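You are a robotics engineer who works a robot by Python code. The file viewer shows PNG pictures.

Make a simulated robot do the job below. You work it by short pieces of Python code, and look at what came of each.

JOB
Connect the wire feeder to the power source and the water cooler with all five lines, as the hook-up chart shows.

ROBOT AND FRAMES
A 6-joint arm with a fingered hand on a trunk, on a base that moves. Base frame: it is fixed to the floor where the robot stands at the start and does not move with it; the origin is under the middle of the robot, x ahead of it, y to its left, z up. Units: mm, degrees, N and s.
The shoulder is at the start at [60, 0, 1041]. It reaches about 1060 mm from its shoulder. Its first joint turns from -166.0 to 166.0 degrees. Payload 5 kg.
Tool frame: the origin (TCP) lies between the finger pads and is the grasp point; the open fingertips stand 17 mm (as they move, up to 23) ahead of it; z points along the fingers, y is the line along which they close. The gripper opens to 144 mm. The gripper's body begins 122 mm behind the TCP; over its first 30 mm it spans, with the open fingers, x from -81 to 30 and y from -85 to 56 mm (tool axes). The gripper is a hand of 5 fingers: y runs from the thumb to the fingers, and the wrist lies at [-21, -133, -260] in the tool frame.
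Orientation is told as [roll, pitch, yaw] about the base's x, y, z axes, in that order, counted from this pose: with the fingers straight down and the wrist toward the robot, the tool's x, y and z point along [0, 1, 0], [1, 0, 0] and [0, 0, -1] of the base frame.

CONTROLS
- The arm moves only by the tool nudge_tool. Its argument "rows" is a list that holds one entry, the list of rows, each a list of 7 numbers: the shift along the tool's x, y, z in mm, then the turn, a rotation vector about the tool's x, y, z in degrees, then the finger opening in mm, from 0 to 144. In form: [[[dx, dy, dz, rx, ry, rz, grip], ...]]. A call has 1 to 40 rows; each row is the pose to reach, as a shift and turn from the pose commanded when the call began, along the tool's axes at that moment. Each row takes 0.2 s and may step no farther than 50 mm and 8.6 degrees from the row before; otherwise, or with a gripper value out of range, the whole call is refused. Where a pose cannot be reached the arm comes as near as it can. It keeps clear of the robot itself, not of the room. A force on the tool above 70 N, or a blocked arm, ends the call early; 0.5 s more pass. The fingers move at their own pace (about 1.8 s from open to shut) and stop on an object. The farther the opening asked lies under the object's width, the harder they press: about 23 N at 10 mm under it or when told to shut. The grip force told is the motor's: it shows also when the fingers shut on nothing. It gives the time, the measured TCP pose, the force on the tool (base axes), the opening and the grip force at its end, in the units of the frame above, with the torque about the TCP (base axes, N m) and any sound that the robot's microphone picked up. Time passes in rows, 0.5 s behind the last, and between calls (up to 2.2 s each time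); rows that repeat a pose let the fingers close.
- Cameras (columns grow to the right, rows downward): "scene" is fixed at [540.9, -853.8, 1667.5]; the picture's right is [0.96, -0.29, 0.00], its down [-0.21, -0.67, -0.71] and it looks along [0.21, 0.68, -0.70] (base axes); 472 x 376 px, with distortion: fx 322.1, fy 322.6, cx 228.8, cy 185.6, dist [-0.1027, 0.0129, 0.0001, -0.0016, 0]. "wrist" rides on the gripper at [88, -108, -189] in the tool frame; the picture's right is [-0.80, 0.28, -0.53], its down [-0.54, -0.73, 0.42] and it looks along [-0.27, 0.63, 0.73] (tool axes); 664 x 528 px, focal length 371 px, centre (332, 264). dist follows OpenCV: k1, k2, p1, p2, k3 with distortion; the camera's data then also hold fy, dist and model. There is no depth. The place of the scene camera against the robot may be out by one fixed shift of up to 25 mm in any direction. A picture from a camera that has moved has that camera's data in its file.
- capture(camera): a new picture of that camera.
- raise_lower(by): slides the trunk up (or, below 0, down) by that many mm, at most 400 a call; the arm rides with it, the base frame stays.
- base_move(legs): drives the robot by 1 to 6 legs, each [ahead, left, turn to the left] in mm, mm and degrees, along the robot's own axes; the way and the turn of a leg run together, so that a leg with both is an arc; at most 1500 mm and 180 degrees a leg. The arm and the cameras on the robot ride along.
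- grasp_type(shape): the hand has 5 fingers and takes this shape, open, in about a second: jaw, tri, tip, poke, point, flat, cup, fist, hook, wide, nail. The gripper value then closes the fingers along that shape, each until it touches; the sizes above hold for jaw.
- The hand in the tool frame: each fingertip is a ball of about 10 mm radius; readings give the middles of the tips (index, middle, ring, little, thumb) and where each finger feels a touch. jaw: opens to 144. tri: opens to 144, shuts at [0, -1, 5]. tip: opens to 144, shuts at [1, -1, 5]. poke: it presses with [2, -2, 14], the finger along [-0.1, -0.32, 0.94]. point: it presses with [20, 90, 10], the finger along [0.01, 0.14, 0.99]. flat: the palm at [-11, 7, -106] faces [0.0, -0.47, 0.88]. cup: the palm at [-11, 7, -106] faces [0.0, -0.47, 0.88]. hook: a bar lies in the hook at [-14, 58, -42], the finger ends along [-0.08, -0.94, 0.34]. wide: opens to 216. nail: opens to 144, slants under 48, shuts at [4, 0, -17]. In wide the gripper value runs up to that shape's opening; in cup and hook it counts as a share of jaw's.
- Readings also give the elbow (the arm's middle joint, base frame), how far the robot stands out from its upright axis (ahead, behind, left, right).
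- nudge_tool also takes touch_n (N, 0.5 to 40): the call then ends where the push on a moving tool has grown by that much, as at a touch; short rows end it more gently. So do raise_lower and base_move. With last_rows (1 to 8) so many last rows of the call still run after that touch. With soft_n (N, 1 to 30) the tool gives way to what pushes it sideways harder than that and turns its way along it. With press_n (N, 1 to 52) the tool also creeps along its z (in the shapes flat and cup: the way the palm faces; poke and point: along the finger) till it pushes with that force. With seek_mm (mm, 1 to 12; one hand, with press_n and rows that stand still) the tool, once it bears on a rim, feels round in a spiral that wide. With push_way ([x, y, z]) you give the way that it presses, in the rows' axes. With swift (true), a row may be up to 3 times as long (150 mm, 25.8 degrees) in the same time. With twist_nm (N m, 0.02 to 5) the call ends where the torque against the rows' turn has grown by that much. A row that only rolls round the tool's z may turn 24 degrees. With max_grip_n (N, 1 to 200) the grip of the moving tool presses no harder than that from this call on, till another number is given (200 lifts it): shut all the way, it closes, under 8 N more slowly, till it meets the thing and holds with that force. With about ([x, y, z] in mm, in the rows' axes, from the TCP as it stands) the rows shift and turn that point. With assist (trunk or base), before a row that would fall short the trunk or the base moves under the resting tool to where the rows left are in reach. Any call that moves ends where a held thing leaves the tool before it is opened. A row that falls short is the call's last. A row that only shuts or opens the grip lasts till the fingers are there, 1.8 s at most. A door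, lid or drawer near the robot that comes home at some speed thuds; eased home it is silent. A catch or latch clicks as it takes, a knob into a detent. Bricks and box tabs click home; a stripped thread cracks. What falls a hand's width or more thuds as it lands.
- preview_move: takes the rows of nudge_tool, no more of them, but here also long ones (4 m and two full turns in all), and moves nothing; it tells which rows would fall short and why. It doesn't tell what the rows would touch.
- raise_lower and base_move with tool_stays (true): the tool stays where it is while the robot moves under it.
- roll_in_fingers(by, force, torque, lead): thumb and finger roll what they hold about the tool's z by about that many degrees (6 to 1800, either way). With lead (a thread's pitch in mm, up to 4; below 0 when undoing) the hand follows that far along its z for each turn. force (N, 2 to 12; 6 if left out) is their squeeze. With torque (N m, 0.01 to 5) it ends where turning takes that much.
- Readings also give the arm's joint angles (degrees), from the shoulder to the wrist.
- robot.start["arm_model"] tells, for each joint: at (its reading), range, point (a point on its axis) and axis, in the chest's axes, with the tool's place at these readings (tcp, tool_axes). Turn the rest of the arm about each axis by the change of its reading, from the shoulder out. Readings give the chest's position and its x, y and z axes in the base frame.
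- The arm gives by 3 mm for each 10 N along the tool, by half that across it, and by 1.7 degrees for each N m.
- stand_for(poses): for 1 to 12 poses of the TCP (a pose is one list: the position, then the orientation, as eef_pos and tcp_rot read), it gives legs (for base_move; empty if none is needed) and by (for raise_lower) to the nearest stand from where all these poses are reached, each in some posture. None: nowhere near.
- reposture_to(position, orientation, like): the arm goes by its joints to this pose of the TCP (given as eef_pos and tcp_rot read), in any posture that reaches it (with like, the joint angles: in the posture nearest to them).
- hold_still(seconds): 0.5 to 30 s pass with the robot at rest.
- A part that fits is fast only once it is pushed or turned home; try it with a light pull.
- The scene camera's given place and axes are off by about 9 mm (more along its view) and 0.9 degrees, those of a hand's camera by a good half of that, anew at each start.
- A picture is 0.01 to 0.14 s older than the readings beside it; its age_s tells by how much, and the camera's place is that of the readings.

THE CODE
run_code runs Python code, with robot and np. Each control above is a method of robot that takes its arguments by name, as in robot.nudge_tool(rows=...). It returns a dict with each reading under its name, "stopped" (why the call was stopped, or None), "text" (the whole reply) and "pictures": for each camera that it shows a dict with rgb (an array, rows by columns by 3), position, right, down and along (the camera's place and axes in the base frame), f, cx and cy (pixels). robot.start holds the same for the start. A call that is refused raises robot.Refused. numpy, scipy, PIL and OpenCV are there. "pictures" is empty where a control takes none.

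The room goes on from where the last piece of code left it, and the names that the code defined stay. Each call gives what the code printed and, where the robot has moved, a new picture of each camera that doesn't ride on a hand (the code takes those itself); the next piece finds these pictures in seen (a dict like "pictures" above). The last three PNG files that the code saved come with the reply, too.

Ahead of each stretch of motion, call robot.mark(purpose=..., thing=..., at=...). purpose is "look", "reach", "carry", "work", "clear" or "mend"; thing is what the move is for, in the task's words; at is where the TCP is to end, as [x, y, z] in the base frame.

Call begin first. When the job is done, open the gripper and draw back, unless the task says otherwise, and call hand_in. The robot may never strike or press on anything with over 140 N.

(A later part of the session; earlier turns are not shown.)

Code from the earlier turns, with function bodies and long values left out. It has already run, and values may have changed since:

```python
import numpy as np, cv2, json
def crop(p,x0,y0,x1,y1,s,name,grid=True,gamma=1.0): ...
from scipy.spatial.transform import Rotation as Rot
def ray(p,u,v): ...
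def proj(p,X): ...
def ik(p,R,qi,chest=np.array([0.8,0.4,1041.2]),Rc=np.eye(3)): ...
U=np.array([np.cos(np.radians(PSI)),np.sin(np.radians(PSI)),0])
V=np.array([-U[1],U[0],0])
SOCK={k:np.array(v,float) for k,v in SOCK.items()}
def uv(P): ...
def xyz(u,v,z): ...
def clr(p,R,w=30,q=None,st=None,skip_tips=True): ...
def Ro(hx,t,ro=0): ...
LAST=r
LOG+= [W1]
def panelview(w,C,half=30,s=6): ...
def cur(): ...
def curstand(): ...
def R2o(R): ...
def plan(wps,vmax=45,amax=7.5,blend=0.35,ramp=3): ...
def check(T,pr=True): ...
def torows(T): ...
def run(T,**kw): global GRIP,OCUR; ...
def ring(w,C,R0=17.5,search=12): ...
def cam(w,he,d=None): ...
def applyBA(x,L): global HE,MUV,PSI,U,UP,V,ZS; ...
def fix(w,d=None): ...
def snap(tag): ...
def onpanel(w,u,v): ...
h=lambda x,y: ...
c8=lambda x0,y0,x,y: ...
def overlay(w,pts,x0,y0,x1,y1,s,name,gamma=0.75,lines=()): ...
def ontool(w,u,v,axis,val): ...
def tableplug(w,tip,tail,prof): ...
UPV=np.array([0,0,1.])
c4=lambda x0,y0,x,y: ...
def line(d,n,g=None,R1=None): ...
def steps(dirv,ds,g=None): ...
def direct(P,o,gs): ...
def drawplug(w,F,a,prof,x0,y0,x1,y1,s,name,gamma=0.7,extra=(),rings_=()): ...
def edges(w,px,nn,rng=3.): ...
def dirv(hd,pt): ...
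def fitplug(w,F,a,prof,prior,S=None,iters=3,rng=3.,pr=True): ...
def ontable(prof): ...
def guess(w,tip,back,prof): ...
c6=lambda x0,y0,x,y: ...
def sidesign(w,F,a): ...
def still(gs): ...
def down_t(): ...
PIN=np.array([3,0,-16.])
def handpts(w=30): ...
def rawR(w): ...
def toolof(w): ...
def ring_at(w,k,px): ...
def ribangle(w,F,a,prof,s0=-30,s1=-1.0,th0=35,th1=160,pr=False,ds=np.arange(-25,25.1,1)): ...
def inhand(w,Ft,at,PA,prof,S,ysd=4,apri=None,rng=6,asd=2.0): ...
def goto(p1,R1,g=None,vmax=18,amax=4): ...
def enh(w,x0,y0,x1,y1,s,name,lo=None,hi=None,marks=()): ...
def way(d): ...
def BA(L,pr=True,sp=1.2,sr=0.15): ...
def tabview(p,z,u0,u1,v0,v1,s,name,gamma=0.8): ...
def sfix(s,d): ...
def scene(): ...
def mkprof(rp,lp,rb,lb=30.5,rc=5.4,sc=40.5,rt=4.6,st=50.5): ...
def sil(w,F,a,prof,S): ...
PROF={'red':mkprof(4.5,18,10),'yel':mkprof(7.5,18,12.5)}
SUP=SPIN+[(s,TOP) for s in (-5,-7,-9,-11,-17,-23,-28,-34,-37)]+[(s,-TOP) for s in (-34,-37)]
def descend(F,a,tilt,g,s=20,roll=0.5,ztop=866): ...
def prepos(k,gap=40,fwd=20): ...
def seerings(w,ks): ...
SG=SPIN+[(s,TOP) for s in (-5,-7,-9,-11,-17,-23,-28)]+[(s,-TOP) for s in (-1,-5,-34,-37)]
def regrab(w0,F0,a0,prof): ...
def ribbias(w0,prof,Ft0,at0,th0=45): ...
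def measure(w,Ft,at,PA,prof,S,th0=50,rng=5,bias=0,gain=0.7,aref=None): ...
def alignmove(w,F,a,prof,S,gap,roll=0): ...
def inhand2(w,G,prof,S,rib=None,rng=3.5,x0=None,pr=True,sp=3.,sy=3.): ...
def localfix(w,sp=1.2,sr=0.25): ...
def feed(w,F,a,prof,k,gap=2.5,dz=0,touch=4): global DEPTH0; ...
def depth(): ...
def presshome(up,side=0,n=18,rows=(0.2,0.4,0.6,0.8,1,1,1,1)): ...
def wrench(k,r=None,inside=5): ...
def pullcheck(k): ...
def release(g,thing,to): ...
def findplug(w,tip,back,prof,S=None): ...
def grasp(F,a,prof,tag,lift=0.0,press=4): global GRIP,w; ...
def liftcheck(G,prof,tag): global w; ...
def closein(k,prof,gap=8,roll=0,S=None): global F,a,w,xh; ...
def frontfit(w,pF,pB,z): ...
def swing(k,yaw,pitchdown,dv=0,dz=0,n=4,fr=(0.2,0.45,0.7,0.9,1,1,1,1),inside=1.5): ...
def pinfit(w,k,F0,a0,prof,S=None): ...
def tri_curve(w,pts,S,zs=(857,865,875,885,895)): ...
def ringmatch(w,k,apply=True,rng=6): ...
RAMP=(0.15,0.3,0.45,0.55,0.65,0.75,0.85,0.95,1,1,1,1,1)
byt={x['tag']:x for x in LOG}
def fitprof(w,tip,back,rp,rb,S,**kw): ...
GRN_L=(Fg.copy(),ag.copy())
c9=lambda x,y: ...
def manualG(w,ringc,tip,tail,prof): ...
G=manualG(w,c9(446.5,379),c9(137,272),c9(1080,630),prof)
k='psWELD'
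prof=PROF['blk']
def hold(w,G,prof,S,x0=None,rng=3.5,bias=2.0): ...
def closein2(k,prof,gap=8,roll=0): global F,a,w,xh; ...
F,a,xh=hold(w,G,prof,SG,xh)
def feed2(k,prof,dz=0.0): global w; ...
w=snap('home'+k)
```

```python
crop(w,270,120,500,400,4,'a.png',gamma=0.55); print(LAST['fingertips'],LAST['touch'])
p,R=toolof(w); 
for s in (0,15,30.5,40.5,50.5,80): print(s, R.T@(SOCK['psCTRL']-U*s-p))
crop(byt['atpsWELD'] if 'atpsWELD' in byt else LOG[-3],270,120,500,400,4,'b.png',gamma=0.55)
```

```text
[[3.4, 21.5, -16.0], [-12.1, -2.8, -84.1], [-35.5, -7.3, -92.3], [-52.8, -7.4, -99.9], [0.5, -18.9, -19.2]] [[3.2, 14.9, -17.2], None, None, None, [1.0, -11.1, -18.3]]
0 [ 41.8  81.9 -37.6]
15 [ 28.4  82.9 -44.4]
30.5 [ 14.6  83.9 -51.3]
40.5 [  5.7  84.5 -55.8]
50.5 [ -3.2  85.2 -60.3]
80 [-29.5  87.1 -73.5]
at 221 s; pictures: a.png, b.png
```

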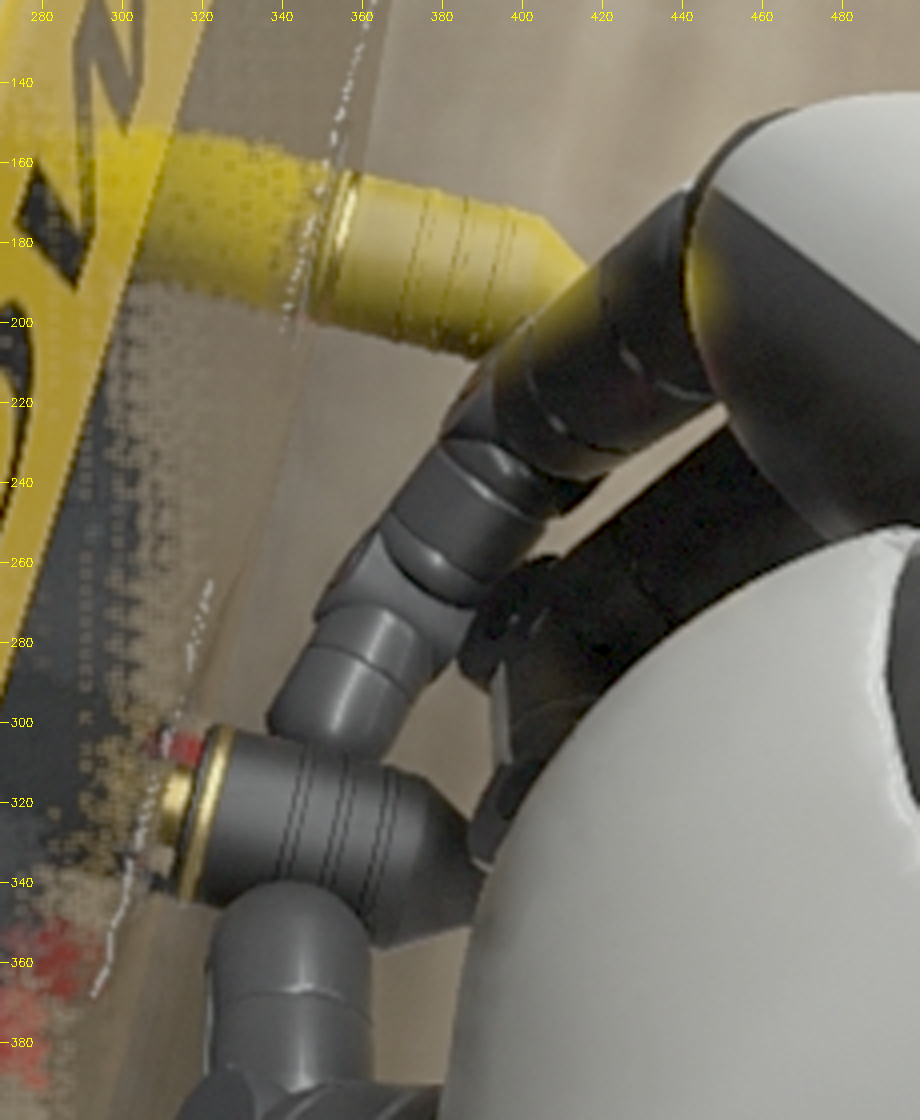

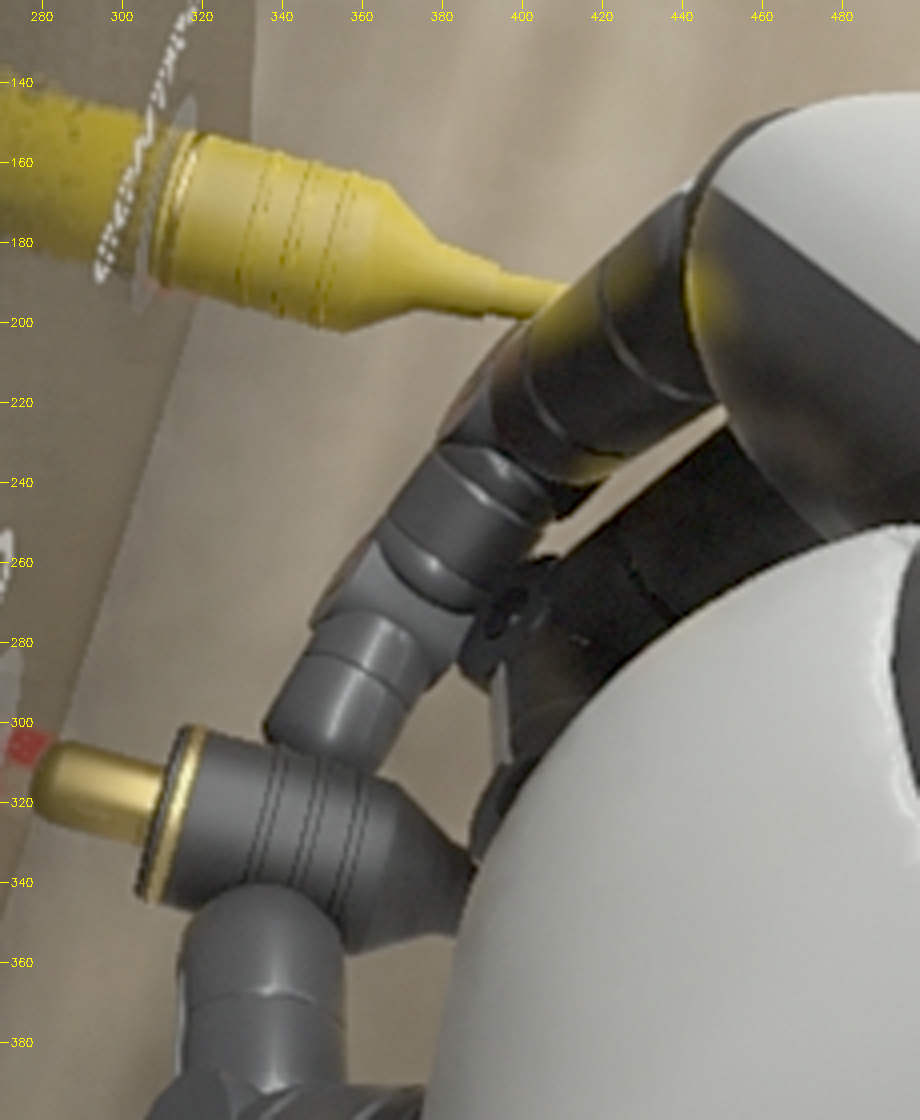

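```python
def rollpress(k,deg,dv,dz,n,fr):
    p,R=cur(); pt,Rt=toolof(w); Cc=p+R@PIN; T=[]
    for s in fr:
        Q=Rot.from_rotvec(np.radians(s*deg*U)).as_matrix(); RR=Q@R; T.append((Cc+Q@(p-Cc)+s*(V*dv+UPV*dz),RR,0,R2o(RR)))
    print('end o',T[-1][3],'clear',clr(T[-1][0]+U*5,T[-1][1],22)); check(T); return T
T=rollpress(k,-9,-1.0,0,22,(0.2,0.45,0.7,0.9,1,1,1,1,1))
p,R=T[-1][:2]; print('cam',uv(p+U*5+R@np.array([88,-108,-189.])))
r=run(T,press_n=22,push_way=way(U)); print('depth',depth(),r.get('heard')); wrench(k); w=snap('home2'+k); crop(w,230,260,400,380,8,'a.png',gamma=0.6)
```

```text
end o [ 6.2 25.7 16.3] clear (6.0, 'PS', 1)
rows 9 maxstep 4 err 0.0 q5min 110 clear (12.0, 'PS', 1) qend [-49.  49.  32. -72. 121.  99.]
cam [ 919.3  234.4 1140.4]
{'stopped': None, 'eef_pos': [872.0, 349.3, 912.1], 'tcp_rot': [25.9, 16.7, -83.2], 'ft_force': [-19.3, -9.4, -3.5], 'moment': [0.2, -0.26, -0.22], 'grip_width': 20.6, 'grasp_force': 22.6, 'joint angles': [-49.3, 50.8, 0.0, 28.9, -72.7, 121.8, 97.2]}
   extra {'mean force': [-19.6, -9.53, -3.04], 'touch': [[2.9, 15.2, -15.9], None, None, None, [-0.1, -9.5, -19.1]], "joints allow a turn about the tool's z of": [0.0, -230.0], 'heard': 'snap'}
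   pinch uv [915.1 187.4 927.1] o [ 6.8 25.9 16.7] aim [909.3 185.1 925.1] [ 6.2 25.7 16.3]
depth 24.7 snap
F uvz [-20.6  -5.9  -3.5] M about hole uvz (N mm) [  67. -134.   15.]
at 223 s; pictures: scene, a.png
```

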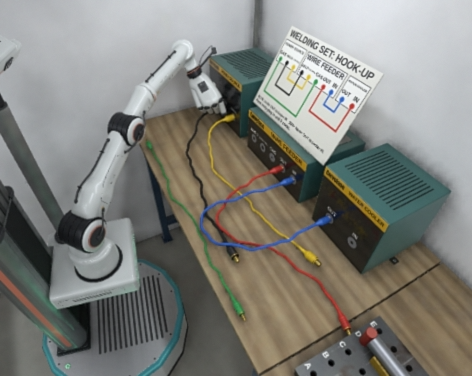

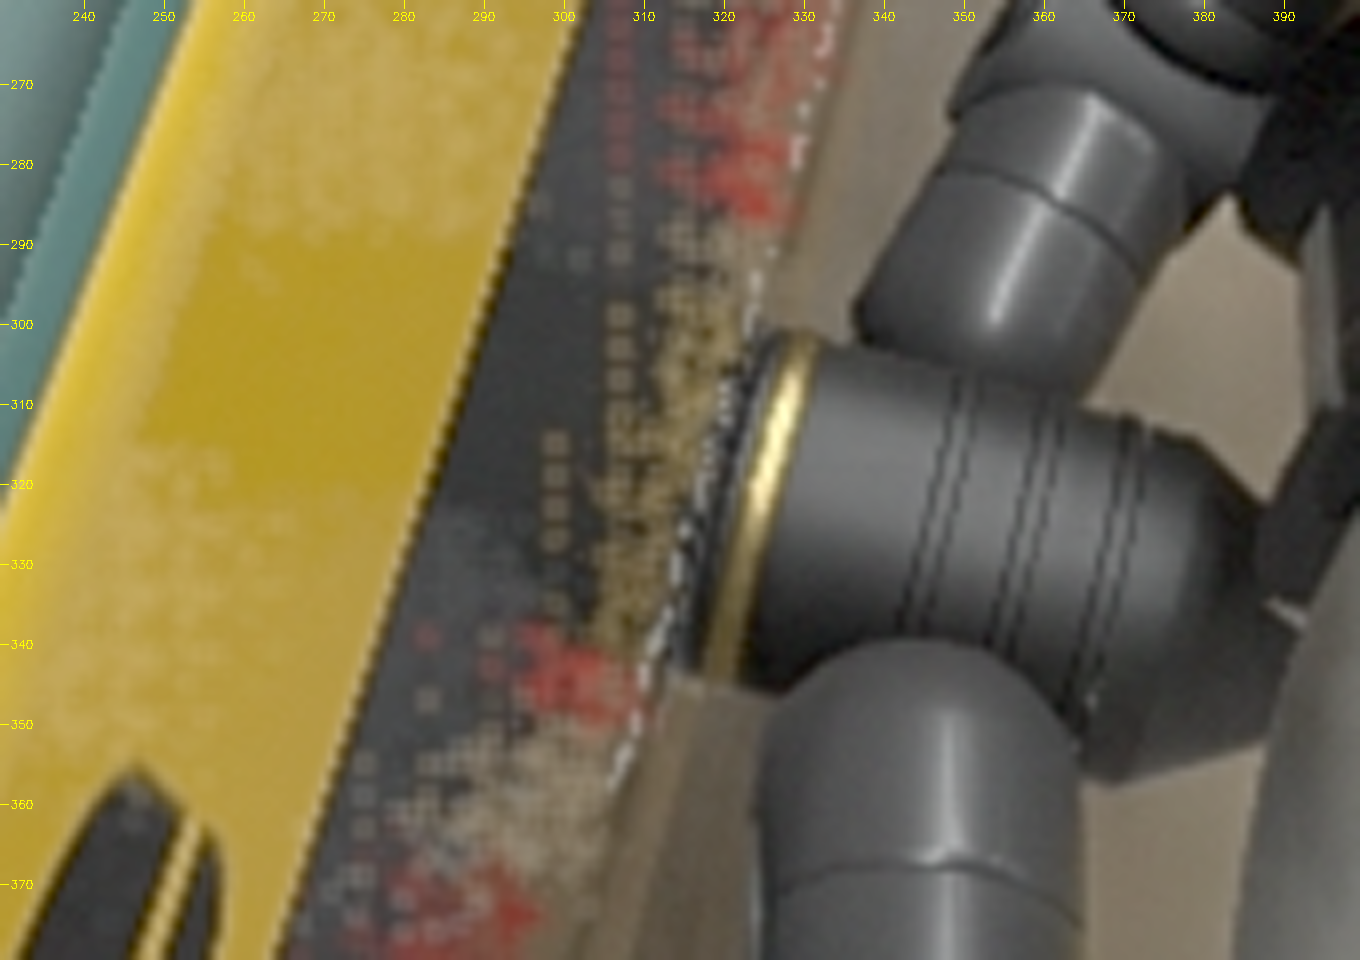

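```python
r=pullcheck(k); print('depth',depth(),r.get('heard')); w=snap('pull'+k); crop(w,230,260,400,380,8,'b.png',gamma=0.6)
byt={x['tag']:x for x in LOG}; ww=byt['feedcOUT']
crop(ww,270,150,480,490,4,'a.png',gamma=0.55); print(ww['r']['fingertips'])
S=scene(); tabview(S,857,500,960,-850,400,1.2,'c.png')
```

```text
{'stopped': None, 'eef_pos': [866.6, 344.2, 910.3], 'tcp_rot': [25.7, 16.2, -82.3], 'ft_force': [8.2, 5.6, 3.9], 'moment': [-0.11, 0.11, 0.18], 'grip_width': 19.1, 'grasp_force': 23.5, 'joint angles': [-49.4, 46.8, 0.0, 36.0, -70.6, 117.6, 100.4]}
   extra {'mean force': [7.62, 7.03, 3.31], 'touch': [[3.2, 12.6, -15.9], None, None, None, [2.7, -13.6, -17.3]], "joints allow a turn about the tool's z of": [10.0, -120.0]}
   pinch uv [909.  183.4 925.4] o [ 7.7 25.7 16.2] aim [902.7 185.  925.2] [ 6.8 25.9 16.7]
pull: moved [-6.2 -4.1 -1.8] mean force uvz [8.7 5.6 3.3]
depth 18.6 None
[[4.1, 16.5, -17.1], [-12.1, -2.9, -83.7], [-35.9, -5.9, -94.0], [-52.6, -7.4, -101.2], [2.7, -16.9, -18.5]]
at 224 s; pictures: scene, b.png, a.png, c.png
```

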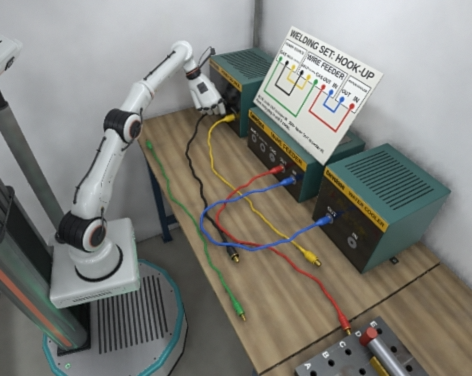

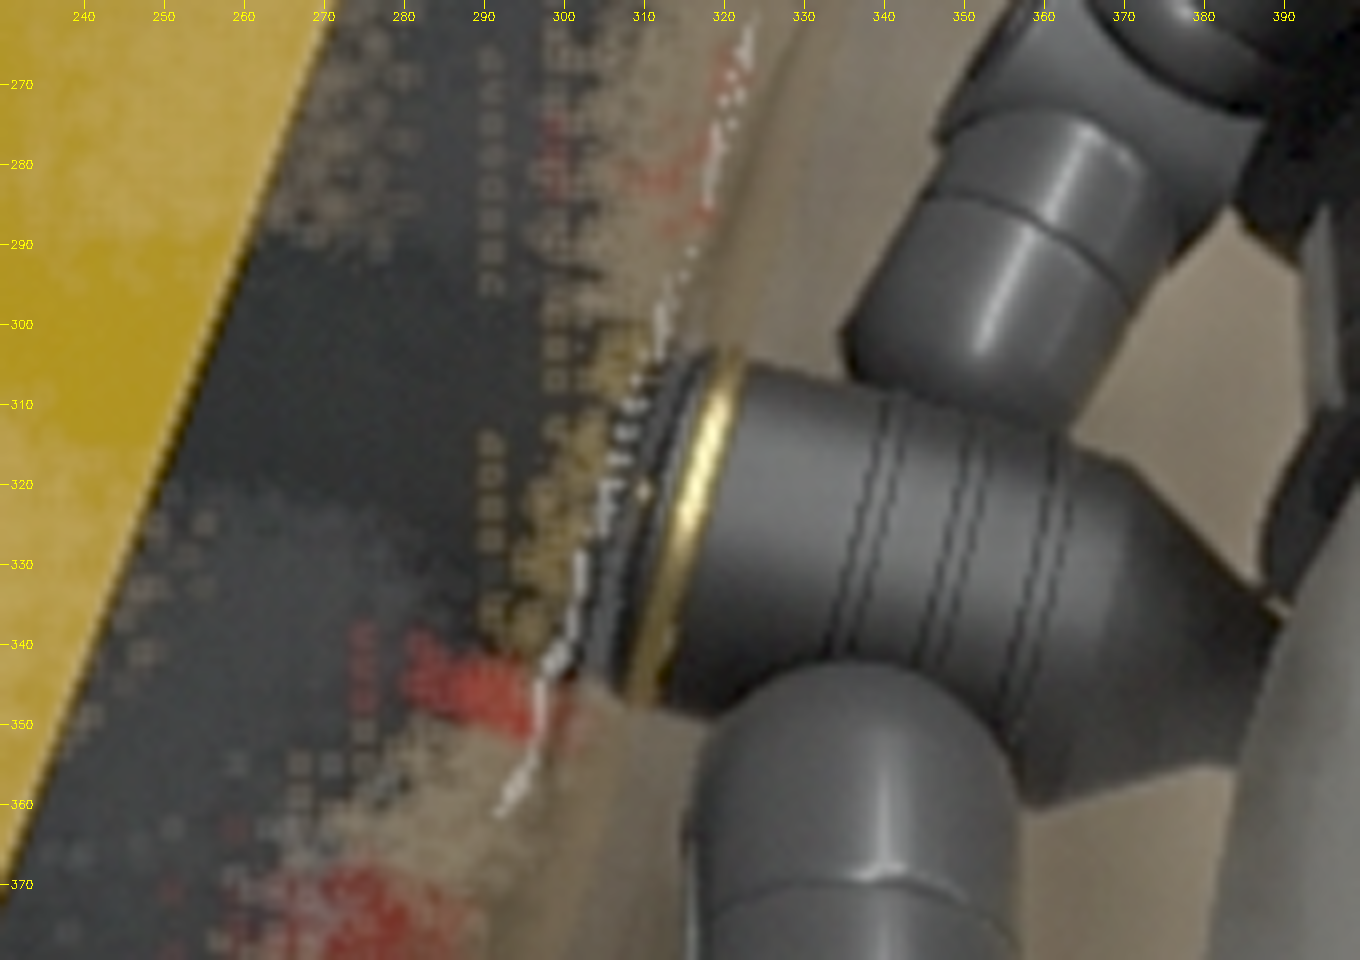

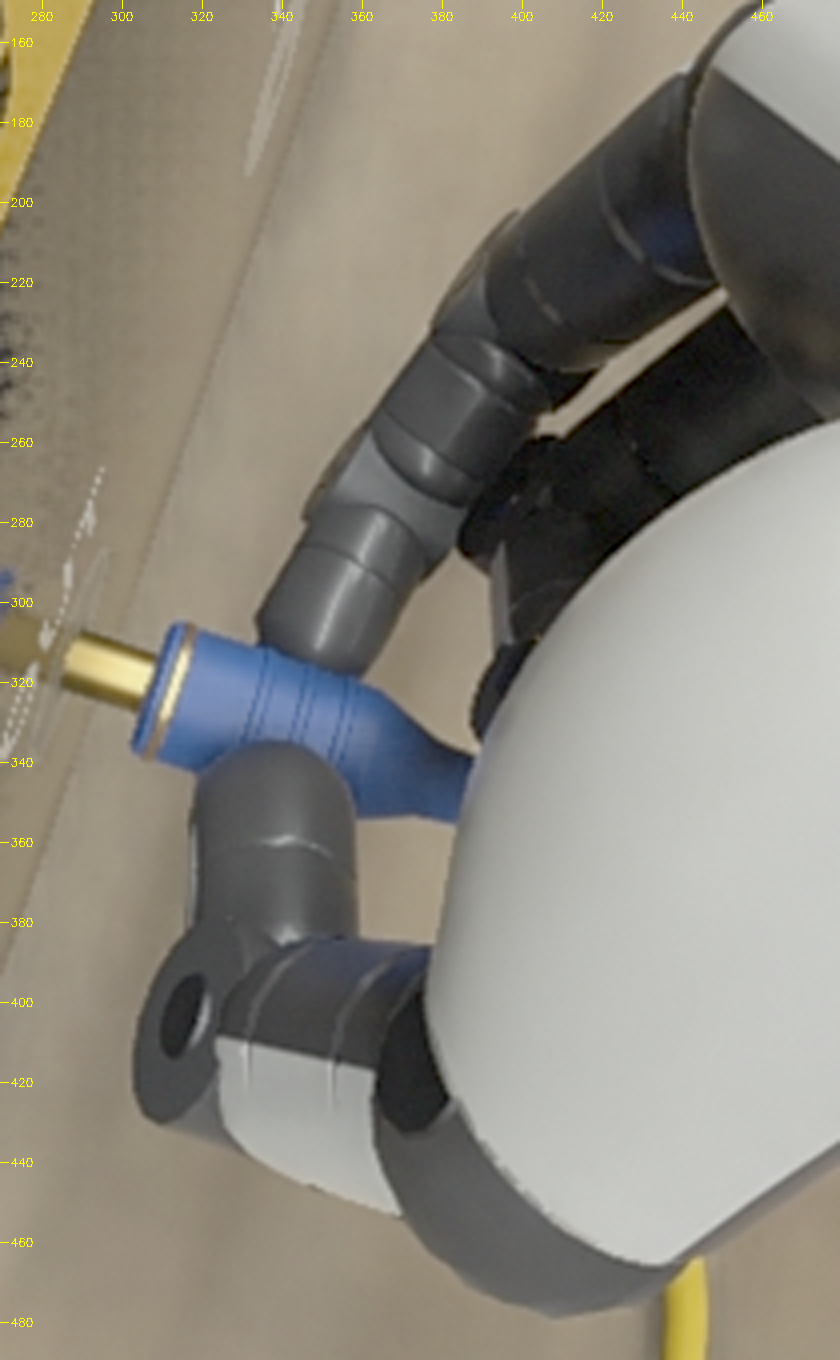

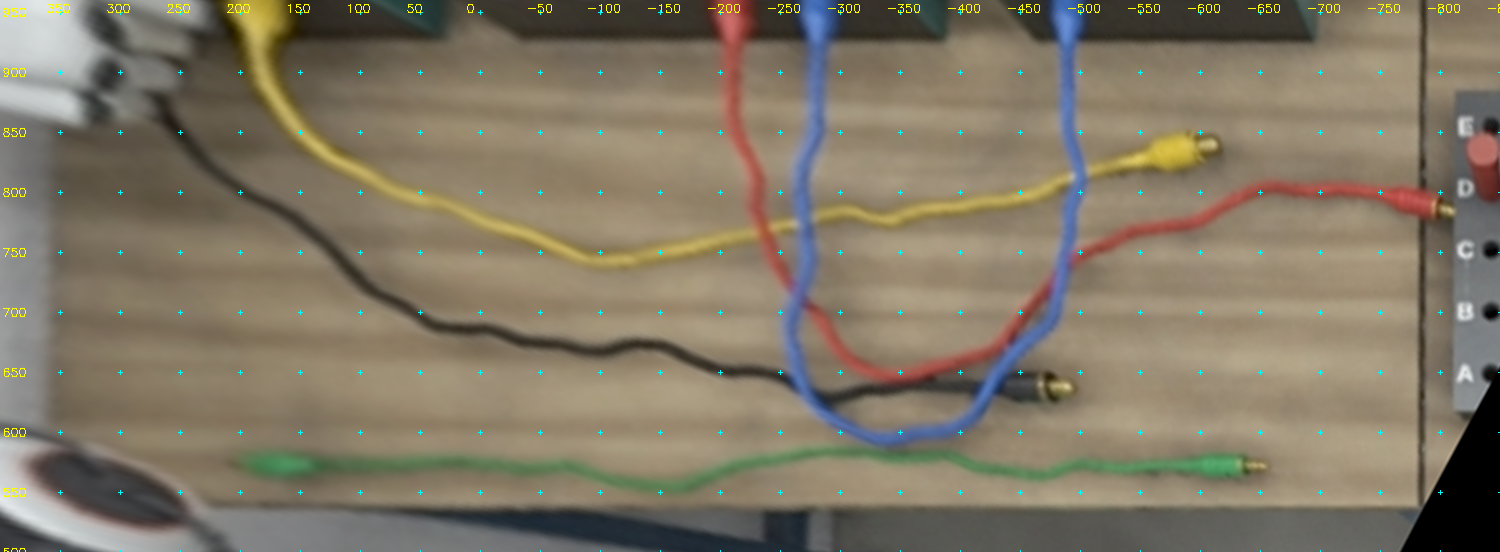

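```python
def tray(w,u,v,x):
    p,R=toolof(w); o,d=ray(w,u,v); o=R.T@(o-p); d=R.T@d; return np.round(o+d*(x-o[0])/d[0],1)
for x in (10,13,16): print('thumb IP disc',x,tray(ww,316,403,x))
for x in (0,3,6): print('thumb MCP',x,tray(ww,378,425,x),'| DIP',tray(ww,367,275,x+2),'PIP',tray(ww,400,228,x+5),'MCP',tray(ww,458,190,x+9),'tip',tray(ww,350,305,x+1),tray(ww,338,355,x))
for x in (-25,-12,0): print('middle PIP',tray(ww,396,275,x))
```

```text
thumb IP disc 10 [ 10.  -47.6 -24.7]
thumb IP disc 13 [ 13. -50. -31.]
thumb IP disc 16 [ 16.  -52.3 -37.2]
thumb MCP 0 [  0.  -57.4 -61.1] | DIP [  2.   38.7 -21.5] PIP [  5.   58.2 -50.4] MCP [  9.   45.7 -98.8] tip [ 1.  21.3 -9.4] [  0.  -13.6 -11.8]
thumb MCP 3 [  3.  -59.1 -65.3] | DIP [  5.   33.4 -27.2] PIP [  8.   52.  -55.3] MCP [  12.    39.7 -102. ] tip [  4.   16.7 -15.5] [  3.  -16.9 -17.8]
thumb MCP 6 [  6.  -60.9 -69.5] | DIP [  8.   28.2 -33. ] PIP [ 11.   45.8 -60.1] MCP [  15.    33.6 -105.2] tip [  7.   12.1 -21.7] [  6.  -20.2 -23.8]
middle PIP [-25.   63.5 -11.4]
middle PIP [-12.   43.4 -31.4]
middle PIP [  0.   24.8 -49.9]
at 224 s; pictures: none, as the robot has not moved
```

```python
def fingercaps(rb,extra=0):
    e=rb-9.9+extra
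    th=[((3,-17-e,-18),10),((3,-49-e*0.9,-29),12.5),((3,-59-e*0.4,-65),16),((5,-58,-100),28)]
    ix=[((4,16.5+e,-16.5),9.5),((5,35+e,-27),11),((8,57+e*0.8,-53),12),((12,45,-100),14)]
    md=[((-14,40,-100),13),((-14,40,-48),12),((-13,10,-50),11)]; rg=[((-38,35,-105),13),((-38,35,-58),12)]
    P=[]
    for nm,ch in (('thumb',th),('index',ix),('middle',md),('ring',rg)):
        for j in range(len(ch)-1):
            for s in np.linspace(0,1,7): P.append((np.array(ch[j][0])*(1-s)+np.array(ch[j+1][0])*s,ch[j][1]*(1-s)+ch[j+1][1]*s,'%s%.1f'%(nm,j+s)))
    return P
PLUGGED={'psCTRL':'yel','psWELD':'blk','fOUT':'red','fIN':'blu','cOUT':'blu'}
def nbclr(P,o,rb,plugged,extra=0):
    R=Ro(*o); C=fingercaps(rb,extra); X=P+(np.array([c[0] for c in C])-PIN)@R.T; rad=np.array([c[1] for c in C]); out={}
    for k_,c_ in plugged.items():
        pr=PROF[c_]; ss=np.arange(0,110,1.); rr=np.interp(ss,np.r_[-pr[5:,0],51,200],np.r_[pr[5:,1],4,4]); D=X-SOCK[k_]; ax=-(D@U); lat=np.hypot(D@V,D[:,2])
        dd=np.hypot(ax[:,None]-ss,np.maximum(lat[:,None]-rr,0)).min(1)-rad; i=dd.argmin()
        if dd[i]<25: out[k_]=(round(float(dd[i]),1),C[i][2])
    return out
print('check black at roll25',nbclr(xyz(909,185.5,924.5),(6,25,25.3),12.5,{'psCTRL':'yel'}))
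print('check red regrip',nbclr(xyz(908,-272,922),(10,25,-8.6),9.9,{'fIN':'blu'}),'blue L',nbclr(xyz(906,-338,926),(17,15,21),9.9,{'fOUT':'red'}))
for nm,k_,rb,pl,rolls in (('fGAS both','fGAS',8.9,{'fCTRL':'yel','fOUT':'red'},(4,8,12,16)),('psGAS','psGAS',8.9,{'psWELD':'blk'},(25,30,35)),('fWELD (right nb)','fWELD',12.5,{'fCTRL':'yel'},(-5,-10,-15,-20)),('fCTRL left nb','fCTRL',12,{'fWELD':'blk'},(15,20,25,30)),('fCTRL right nb','fCTRL',12,{'fGAS':'grn'},(-5,-10,-15)),('cIN','cIN',9.9,{'cOUT':'blu'},(15,22))):
    print(nm)
    for t,s in ((25,19),(33,23),(33,44)):
        for ro in rolls:
            o=(10,t,ro); P=SOCK[k_]-U*s; Rr=Ro(*o); print('   tilt',t,'s',s,'roll',ro,nbclr(P,o,rb if s<35 else 5.3,pl),clr(P-Rr@PIN,Rr,20))
```

```text
check black at roll25 {'psCTRL': (2.4, 'index2.0')}
check red regrip {'fIN': (13.3, 'index1.2')} blue L {'fOUT': (20.2, 'thumb1.0')}
fGAS both
   tilt 25 s 19 roll 4 {'fCTRL': (-1.1, 'thumb1.0'), 'fOUT': (5.8, 'index1.5')} (12.0, 'feeder', 1)
   tilt 25 s 19 roll 8 {'fCTRL': (1.9, 'thumb1.0'), 'fOUT': (2.5, 'index1.7')} (12.0, 'feeder', 1)
   tilt 25 s 19 roll 12 {'fCTRL': (5.1, 'thumb1.0'), 'fOUT': (-1.3, 'index1.7')} (12.0, 'feeder', 1)
   tilt 25 s 19 roll 16 {'fCTRL': (8.5, 'thumb1.0'), 'fOUT': (-4.9, 'index1.7')} (12.0, 'feeder', 1)
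   tilt 33 s 23 roll 4 {'fCTRL': (-1.7, 'thumb1.0'), 'fOUT': (5.3, 'index1.5')} (17.0, 'feeder', 1)
   tilt 33 s 23 roll 8 {'fCTRL': (1.2, 'thumb1.0'), 'fOUT': (2.3, 'index1.5')} (17.0, 'feeder', 1)
   tilt 33 s 23 roll 12 {'fCTRL': (4.4, 'thumb1.0'), 'fOUT': (-1.2, 'index1.7')} (17.0, 'feeder', 1)
   tilt 33 s 23 roll 16 {'fCTRL': (7.7, 'thumb1.0'), 'fOUT': (-4.3, 'index1.7')} (17.0, 'feeder', 1)
   tilt 33 s 44 roll 4 {'fCTRL': (8.1, 'thumb1.0'), 'fOUT': (12.2, 'middle1.0')} (38.0, 'feeder', 1)
   tilt 33 s 44 roll 8 {'fCTRL': (10.8, 'thumb1.0'), 'fOUT': (9.6, 'index1.7')} (38.0, 'feeder', 1)
   tilt 33 s 44 roll 12 {'fCTRL': (13.6, 'thumb1.0'), 'fOUT': (5.8, 'index1.8')} (38.0, 'feeder', 1)
   tilt 33 s 44 roll 16 {'fCTRL': (16.6, 'thumb1.0'), 'fOUT': (1.8, 'index1.8')} (38.0, 'feeder', 1)
psGAS
   tilt 25 s 19 roll 25 {'psWELD': (1.1, 'index2.0')} (-7.0, 'wall', 19)
   tilt 25 s 19 roll 30 {'psWELD': (-0.8, 'index2.0')} (12.0, 'PS', 1)
   tilt 25 s 19 roll 35 {'psWELD': (-3.1, 'index2.2')} (12.0, 'PS', 1)
   tilt 33 s 23 roll 25 {'psWELD': (3.8, 'index2.0')} (-15.0, 'wall', 19)
   tilt 33 s 23 roll 30 {'psWELD': (2.7, 'index2.0')} (5.0, 'wall', 19)
   tilt 33 s 23 roll 35 {'psWELD': (2.3, 'index2.2')} (17.0, 'PS', 1)
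   tilt 33 s 44 roll 25 {'psWELD': (12.6, 'index2.0')} (-15.0, 'wall', 19)
   tilt 33 s 44 roll 30 {'psWELD': (10.1, 'index2.2')} (5.0, 'wall', 19)
   tilt 33 s 44 roll 35 {'psWELD': (6.9, 'index2.3')} (25.0, 'wall', 19)
fWELD (right nb)
   tilt 25 s 19 roll -5 {'fCTRL': (8.3, 'index1.2')} (-11.0, 'PS', 20)
   tilt 25 s 19 roll -10 {'fCTRL': (11.6, 'index1.0')} (-11.0, 'PS', 20)
   tilt 25 s 19 roll -15 {'fCTRL': (14.6, 'index1.0')} (-11.0, 'PS', 20)
   tilt 25 s 19 roll -20 {'fCTRL': (17.7, 'index1.0')} (-12.0, 'PS', 20)
   tilt 33 s 23 roll -5 {'fCTRL': (7.9, 'index1.2')} (17.0, 'feeder', 1)
   tilt 33 s 23 roll -10 {'fCTRL': (11.2, 'index1.2')} (17.0, 'feeder', 1)
   tilt 33 s 23 roll -15 {'fCTRL': (14.2, 'index1.0')} (17.0, 'feeder', 1)
   tilt 33 s 23 roll -20 {'fCTRL': (17.3, 'index1.0')} (17.0, 'feeder', 1)
   tilt 33 s 44 roll -5 {'fCTRL': (18.2, 'middle1.0')} (38.0, 'feeder', 1)
   tilt 33 s 44 roll -10 {'fCTRL': (21.7, 'middle1.0')} (38.0, 'feeder', 1)
   tilt 33 s 44 roll -15 {'fCTRL': (24.3, 'index1.0')} (38.0, 'feeder', 1)
   tilt 33 s 44 roll -20 {} (38.0, 'feeder', 1)
fCTRL left nb
   tilt 25 s 19 roll 15 {'fWELD': (6.1, 'thumb1.0')} (12.0, 'feeder', 1)
   tilt 25 s 19 roll 20 {'fWELD': (10.6, 'thumb1.0')} (12.0, 'feeder', 1)
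   tilt 25 s 19 roll 25 {'fWELD': (15.2, 'thumb1.0')} (12.0, 'feeder', 1)
   tilt 25 s 19 roll 30 {'fWELD': (19.5, 'thumb0.8')} (12.0, 'feeder', 1)
   tilt 33 s 23 roll 15 {'fWELD': (5.3, 'thumb1.0')} (17.0, 'feeder', 1)
   tilt 33 s 23 roll 20 {'fWELD': (9.8, 'thumb1.0')} (17.0, 'feeder', 1)
   tilt 33 s 23 roll 25 {'fWELD': (14.3, 'thumb1.0')} (17.0, 'feeder', 1)
   tilt 33 s 23 roll 30 {'fWELD': (18.8, 'thumb0.8')} (17.0, 'feeder', 1)
   tilt 33 s 44 roll 15 {'fWELD': (14.9, 'thumb1.0')} (38.0, 'feeder', 1)
   tilt 33 s 44 roll 20 {'fWELD': (18.8, 'thumb1.0')} (38.0, 'feeder', 1)
   tilt 33 s 44 roll 25 {'fWELD': (22.4, 'thumb1.0')} (38.0, 'feeder', 1)
   tilt 33 s 44 roll 30 {} (38.0, 'feeder', 1)
fCTRL right nb
   tilt 25 s 19 roll -5 {'fGAS': (11.6, 'index1.2')} (12.0, 'feeder', 1)
   tilt 25 s 19 roll -10 {'fGAS': (14.9, 'index1.0')} (12.0, 'feeder', 1)
   tilt 25 s 19 roll -15 {'fGAS': (17.8, 'index1.0')} (0.0, 'PS', 20)
   tilt 33 s 23 roll -5 {'fGAS': (11.1, 'index1.2')} (17.0, 'feeder', 1)
   tilt 33 s 23 roll -10 {'fGAS': (14.5, 'index1.2')} (17.0, 'feeder', 1)
   tilt 33 s 23 roll -15 {'fGAS': (17.5, 'index1.0')} (17.0, 'feeder', 1)
   tilt 33 s 44 roll -5 {'fGAS': (18.0, 'middle1.0')} (38.0, 'feeder', 1)
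   tilt 33 s 44 roll -10 {'fGAS': (21.6, 'middle1.0')} (38.0, 'feeder', 1)
   tilt 33 s 44 roll -15 {'fGAS': (24.7, 'ring1.0')} (38.0, 'feeder', 1)
cIN
   tilt 25 s 19 roll 15 {} (12.0, 'cooler', 1)
   tilt 25 s 19 roll 22 {} (12.0, 'cooler', 1)
   tilt 33 s 23 roll 15 {} (17.0, 'cooler', 1)
   tilt 33 s 23 roll 22 {} (17.0, 'cooler', 1)
   tilt 33 s 44 roll 15 {} (38.0, 'cooler', 1)
   tilt 33 s 44 roll 22 {} (38.0, 'cooler', 1)
at 224 s; pictures: none, as the robot has not moved
```

```python
Fg,ag=GRN_L; st=curstand()
for t,ro in ((31,1),(31,4),(25,1)):
    Rr=Ro(100,t,ro); pp=Fg-26*ag+UPV*2-Rr@PIN; q,e=ik(pp,Rr,np.array([-38,-24,0,135,-5,32,25.]),**st); print(t,ro,np.round(q),round(e,1),clr(pp,Rr,30,q,st))
for o in ((6,31,35),(6,31,40)):
    Rr=Ro(*o); pp=SOCK['psGAS']-U*22-Rr@PIN; q,e=ik(pp,Rr,np.array([-47,40,0,48,-55,102,109.]),**st); print(o,np.round(q),round(e,1),clr(pp,Rr,20,q,st),nbclr(SOCK['psGAS']-U*23,o,8.9,{'psWELD':'blk'}))
p,R=cur(); Pn=p+R@PIN; o=R2o(R)
T=plan([(Pn-R[:,2]*55-U*14,(o[0],26,17),34),(xyz(700,190,985),(55,28,8),32),(Fg-26*ag+UPV*46,(100,31,2),30)]); check(T)
print(robot.preview_move(rows=[torows(T)])['text'][:300])
```

```text
31 1 [-54. -27.   0. 142. -25.  24.  64.] 0.0 (5.0, 'table', 9)
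31 4 [-53. -26.   0. 140. -17.  27.  55.] 0.0 (4.0, 'table', 9)
25 1 [-58. -25.   0. 138. -34.  32.  66.] 0.0 (7.0, 'table', 9)
(6, 31, 35) [-52.  46.   0.  38. -52. 100. 124.] 0.0 (13.0, 'PS', 1) {'psWELD': (4.6, 'index2.3')}
(6, 31, 40) [-51.  41.   0.  46. -45.  91. 129.] 0.0 (14.0, 'PS', 1) {'psWELD': (2.0, 'index2.5')}
rows 16 maxstep 13 err 0.0 q5min 33 clear (21.0, 'PS', 1) qend [-54. -29. 136. -21.  33.  55.]
every row is in reach
fingertips at the last pose, as now bent (base frame): [[552.0, 256.0, 901.0], [541.0, 204.0, 951.0], [541.0, 179.0, 947.0], [543.0, 161.0, 945.0], [513.0, 247.0, 903.0]]
at 224 s; pictures: scene
```

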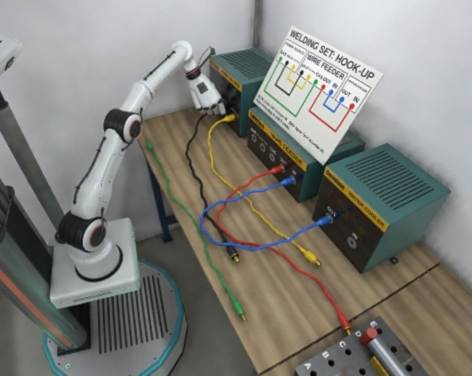

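```python
p,R=cur(); robot.mark(purpose="clear",thing="black plug at power source WELD",at=(p-R[:,2]*45).tolist())
r=run(steps(V*2+UPV*1.5,[1],g=34))
p,R=cur(); Pn=p+R@PIN; o=R2o(R)
T=plan([(Pn-R[:,2]*55-U*14,(o[0],26,17),34),(xyz(700,190,985),(55,28,8),32),(Fg-26*ag+UPV*46,(100,30,2),30)]); check(T)
robot.mark(purpose="reach",thing="green line, first plug",at=T[-1][0].tolist())
r=run(T); w=snap('aboveGrnL'); prof=PROF['grn']
F,a=fitplug(w,Fg,ag,prof,ontable(prof),S=SUP,rng=6); drawplug(w,F,a,prof,240,290,410,410,8,'a.png')
```

```text
{'stopped': None, 'eef_pos': [865.2, 345.7, 908.7], 'tcp_rot': [25.7, 16.2, -82.7], 'ft_force': [1.4, -0.4, -1.5], 'moment': [0.01, 0.0, 0.03], 'grip_width': 21.6, 'grasp_force': 0.1, 'joint angles': [-49.6, 47.2, 0.0, 35.5, -70.8, 118.3, 100.3]}
   extra {'touch': [[3.1, 11.6, -16.1], None, None, None, None], "joints allow a turn about the tool's z of": [10.0, -120.0]}
   pinch uv [907.8 185.1 923.8] o [ 7.3 25.7 16.2] aim [909.  185.4 926.9] [ 7.7 25.7 16.2]
rows 16 maxstep 14 err 0.0 q5min 34 clear (22.0, 'PS', 1) qend [-54. -29. 135. -22.  34.  55.]
{'stopped': None, 'eef_pos': [534.3, 255.1, 888.6], 'tcp_rot': [29.9, 1.5, 9.9], 'ft_force': [-0.1, -0.1, 0.0], 'moment': [-0.01, 0.01, 0.01], 'grip_width': 29.7, 'grasp_force': 0.1, 'joint angles': [-54.3, -28.7, 0.0, 135.7, -22.9, 33.9, 55.7]}
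   extra {"joints allow a turn about the tool's z of": [200.0, -10.0]}
   pinch uv [571.  152.5 904. ] o [99.9 29.9  1.5] aim [571.3 153.5 904.8] [100.  30.   2.]
fit front [569.6 180.6 858.9] head 101.2 pitch -0.0 n 26 med res px 0.19
at 230 s; pictures: scene, a.png
```

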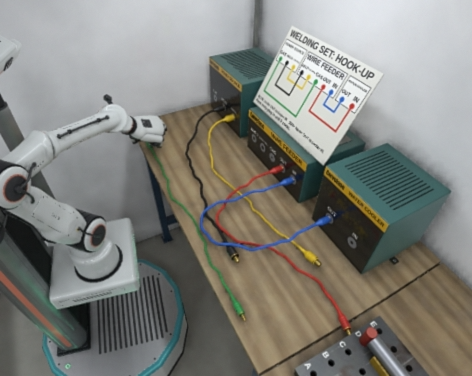

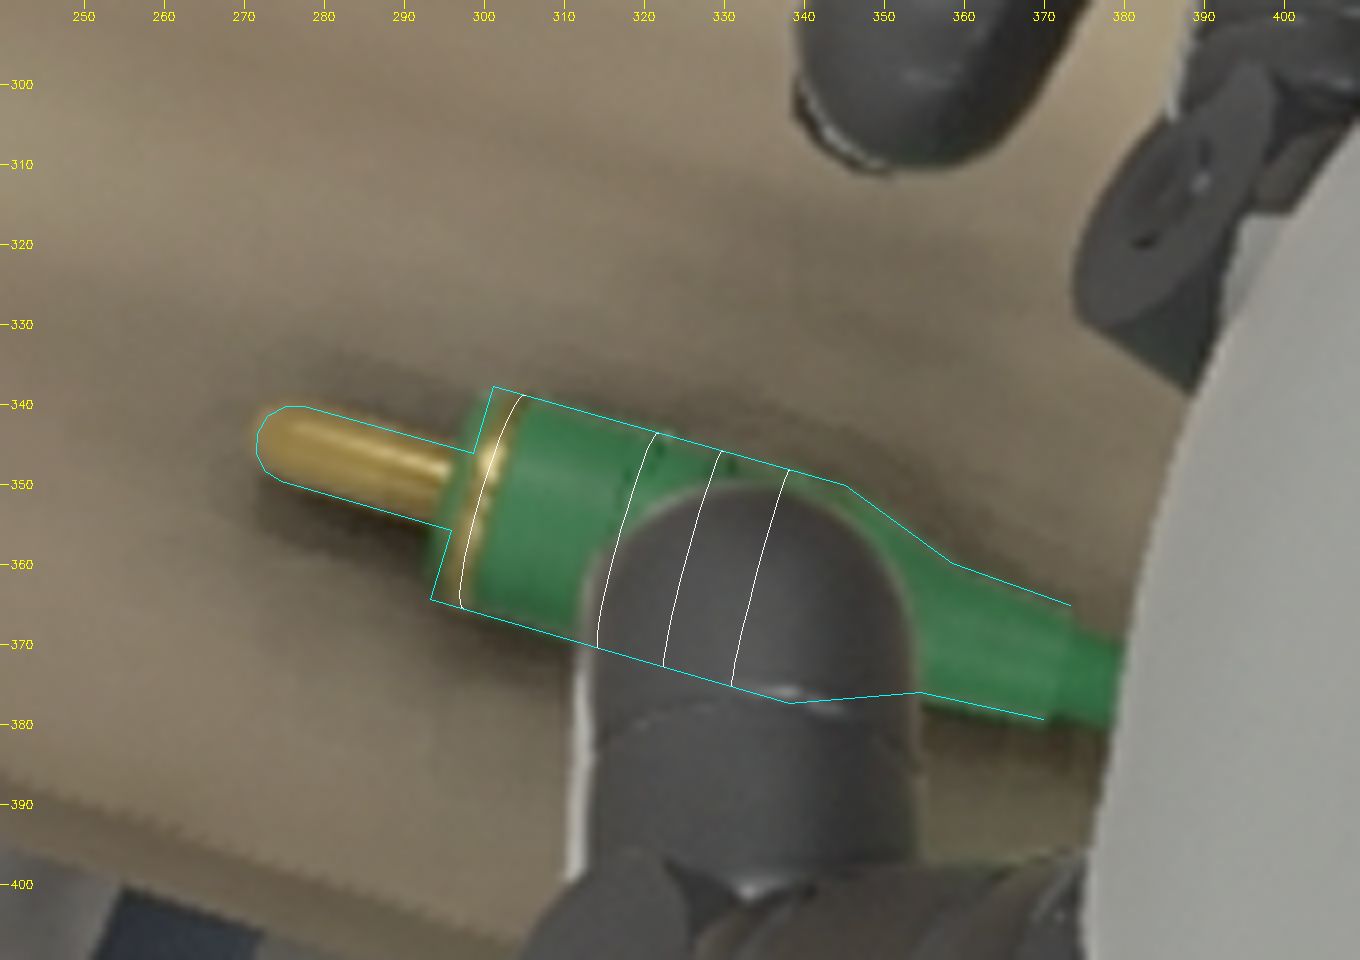

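```python
r=descend(F,a,30,29,s=24.5,roll=1.0); print(r.get('touch'))
G=grasp(F,a,prof,'GrnL'); WG=w; print('rib',ribangle(w,toolof(w)[0]+toolof(w)[1]@G[0],toolof(w)[1]@G[1],prof,th0=45)[:2])
```

```text
rows 5 maxstep 2 err 0.0 q5min 26 clear (10.0, 'table', 9) qend [-54. -26. 140. -23.  26.  59.]
{'stopped': None, 'eef_pos': [531.6, 257.8, 852.0], 'tcp_rot': [30.2, 1.3, 11.1], 'ft_force': [0.1, -0.6, 0.7], 'moment': [-0.01, 0.01, -0.01], 'grip_width': 29.5, 'grasp_force': 0.1, 'joint angles': [-54.2, -26.7, 0.0, 140.1, -22.4, 25.9, 59.2]}
   extra {"joints allow a turn about the tool's z of": [210.0, 0.0]}
   pinch uv [568.9 155.6 867.3] o [101.1  30.2   1.3] aim [570.3 156.1 866. ] [101.2  30.    1. ]
{'stopped': "stopped in row 6: the force on the tool changed by as much as was asked; the commanded pose now lies on the row's line, as far along as the tool got", 'eef_pos': [532.9, 258.4, 846.7], 'tcp_rot': [30.2, 1.3, 11.1], 'ft_force': [-0.4, 0.3, -0.1], 'moment': [-0.04, 0.03, 0.0], 'grip_width': 29.0, 'grasp_force': 0.1, 'joint angles': [-54.2, -26.3, 0.0, 140.4, -22.9, 25.1, 60.2]}
   extra {"joints allow a turn about the tool's z of": [210.0, 0.0], 'stopped in row 6': "the force on the tool changed by as much as was asked; the commanded pose now lies on the row's line, as far along as the tool got"}
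   pinch uv [570.3 155.9 862. ] o [101.1  30.2   1.3] aim [568.9 155.6 854.7] [101.1  30.2   1.3]
None
{'stopped': None, 'eef_pos': [533.2, 257.7, 843.9], 'tcp_rot': [30.2, 1.2, 11.1], 'ft_force': [-0.4, 1.0, 3.8], 'moment': [0.0, -0.02, 0.02], 'grip_width': 12.1, 'grasp_force': 10.1, 'joint angles': [-54.2, -26.1, 0.0, 140.6, -23.0, 24.7, 60.4]}
   extra {'mean force': [-0.25, 0.71, 4.14], 'touch': [[2.7, 8.2, -14.2], None, None, None, [2.6, -10.6, -16.4]], "joints allow a turn about the tool's z of": [210.0, 0.0]}
[[4.1, 13.9, -16.2], [-12.1, -4.8, -83.0], [-36.3, -8.6, -92.7], [-51.3, -8.6, -100.3], [3.2, -19.4, -18.0]]
fit front [565.2 220.1 858.9] head 100.7 pitch -0.0 n 20 med res px 0.12
tool F [57.4 -3.1 17.5] PA [  2.3  -3.6 -14.7] [0.864, 0.008, 0.504] pinch at s -63.9
rib (12.0, np.float64(0.24))
at 235 s; pictures: scene, a.png
```

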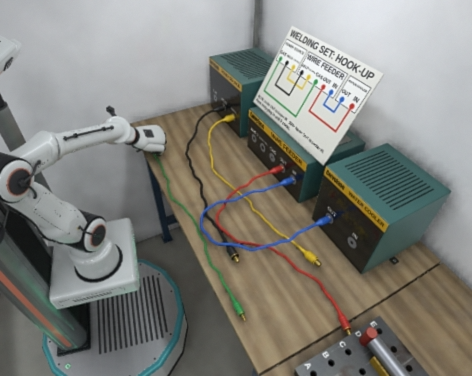

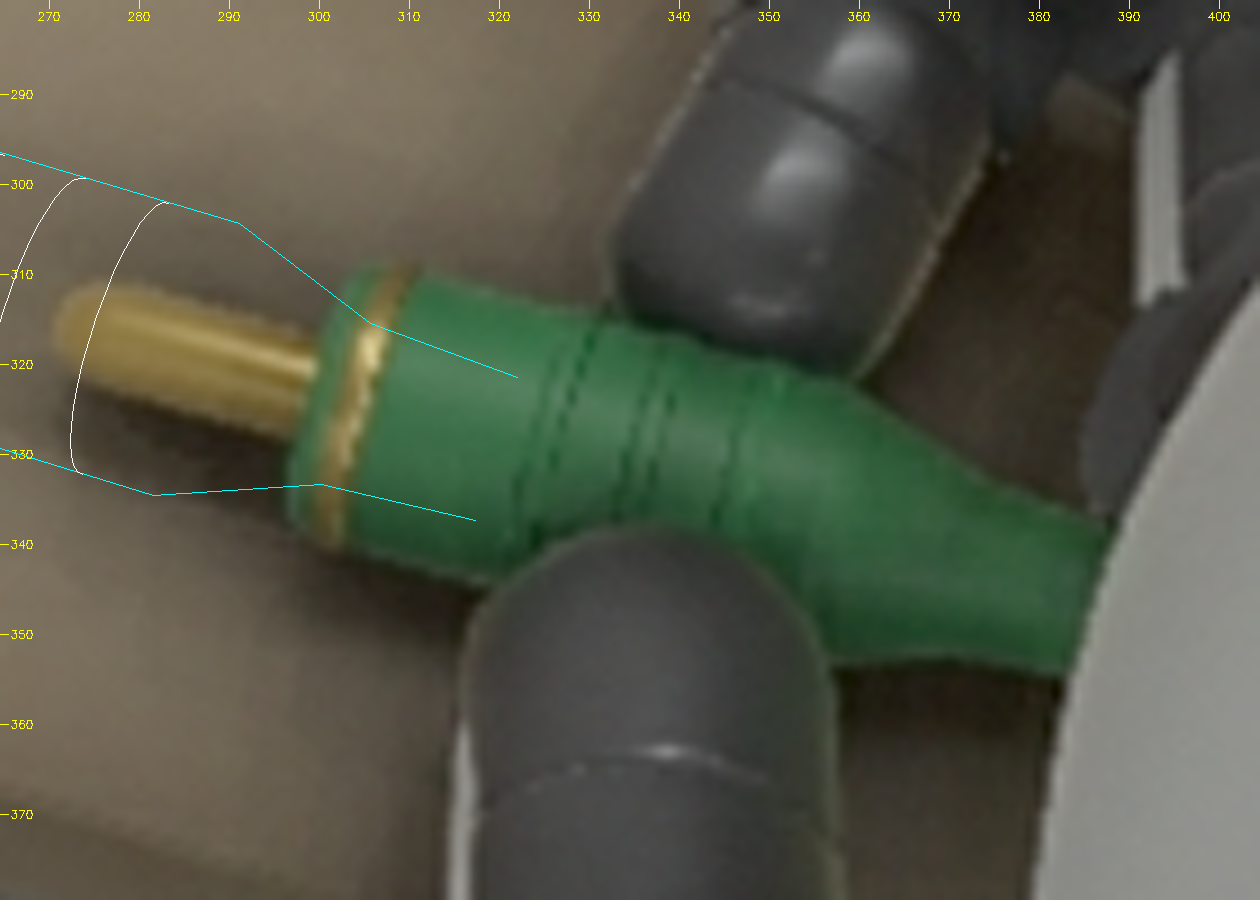

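```python
G=manualG(w,c9(365.5,407.5),c9(52,318),c9(1085,598),prof); WG=w
k='psGAS'; oo=(8,30,35)
robot.mark(purpose="carry",thing="green line plug to power source GAS",at=(prepos(k,fwd=24.5)-Ro(*oo)@PIN).tolist())
liftcheck(G,prof,'GrnL')
T=plan([(xyz(588,185,930),(92,30,6),0),(xyz(710,270,965),(48,30,24),0),(prepos(k,fwd=24.5),oo,0)],vmax=35,amax=6.5); check(T)
```

```text
fit front [565.8 181.1 858.9] head 102.5 pitch -0.0 n 18 med res px 0.11
tool F [23.7 -3.3 -2.1] PA [  2.2  -2.7 -14.7] [0.863, -0.023, 0.504] pinch at s -25.0
[0.22, 0.23, 0.24, 0.26, 0.3, 0.35, 0.41, 0.48, 0.53, 0.55, 0.54, 0.51, 0.47, 0.43, 0.39, 0.33, 0.24]
rib (3.0, np.float64(0.55))
{'stopped': None, 'eef_pos': [533.5, 258.6, 860.1], 'tcp_rot': [30.2, 1.3, 11.4], 'ft_force': [0.1, -0.1, -0.9], 'moment': [0.02, 0.0, 0.0], 'grip_width': 9.7, 'grasp_force': 22.8, 'joint angles': [-53.9, -27.0, 0.0, 138.7, -20.9, 27.7, 56.4]}
   extra {'touch': [[3.5, 6.4, -14.8], None, None, None, [2.9, -9.9, -16.3]], "joints allow a turn about the tool's z of": [210.0, 0.0]}
   pinch uv [570.9 156.  875.4] o [101.4  30.2   1.3] aim [570.4 155.2 876.2] [101.1  30.2   1.2]
in hand: axial,lat,out,yaw,pitch [-0.1  0.1  0.3 -0.3 -0.8] | head 103.1 pitch -0.8 res 0.38
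rows 18 maxstep 8 err 0.0 q5min 30 clear (25.0, 'wall', 19) qend [-55.  34.  58. -49.  92. 130.]
at 236 s; pictures: scene, a.png, b.png
```

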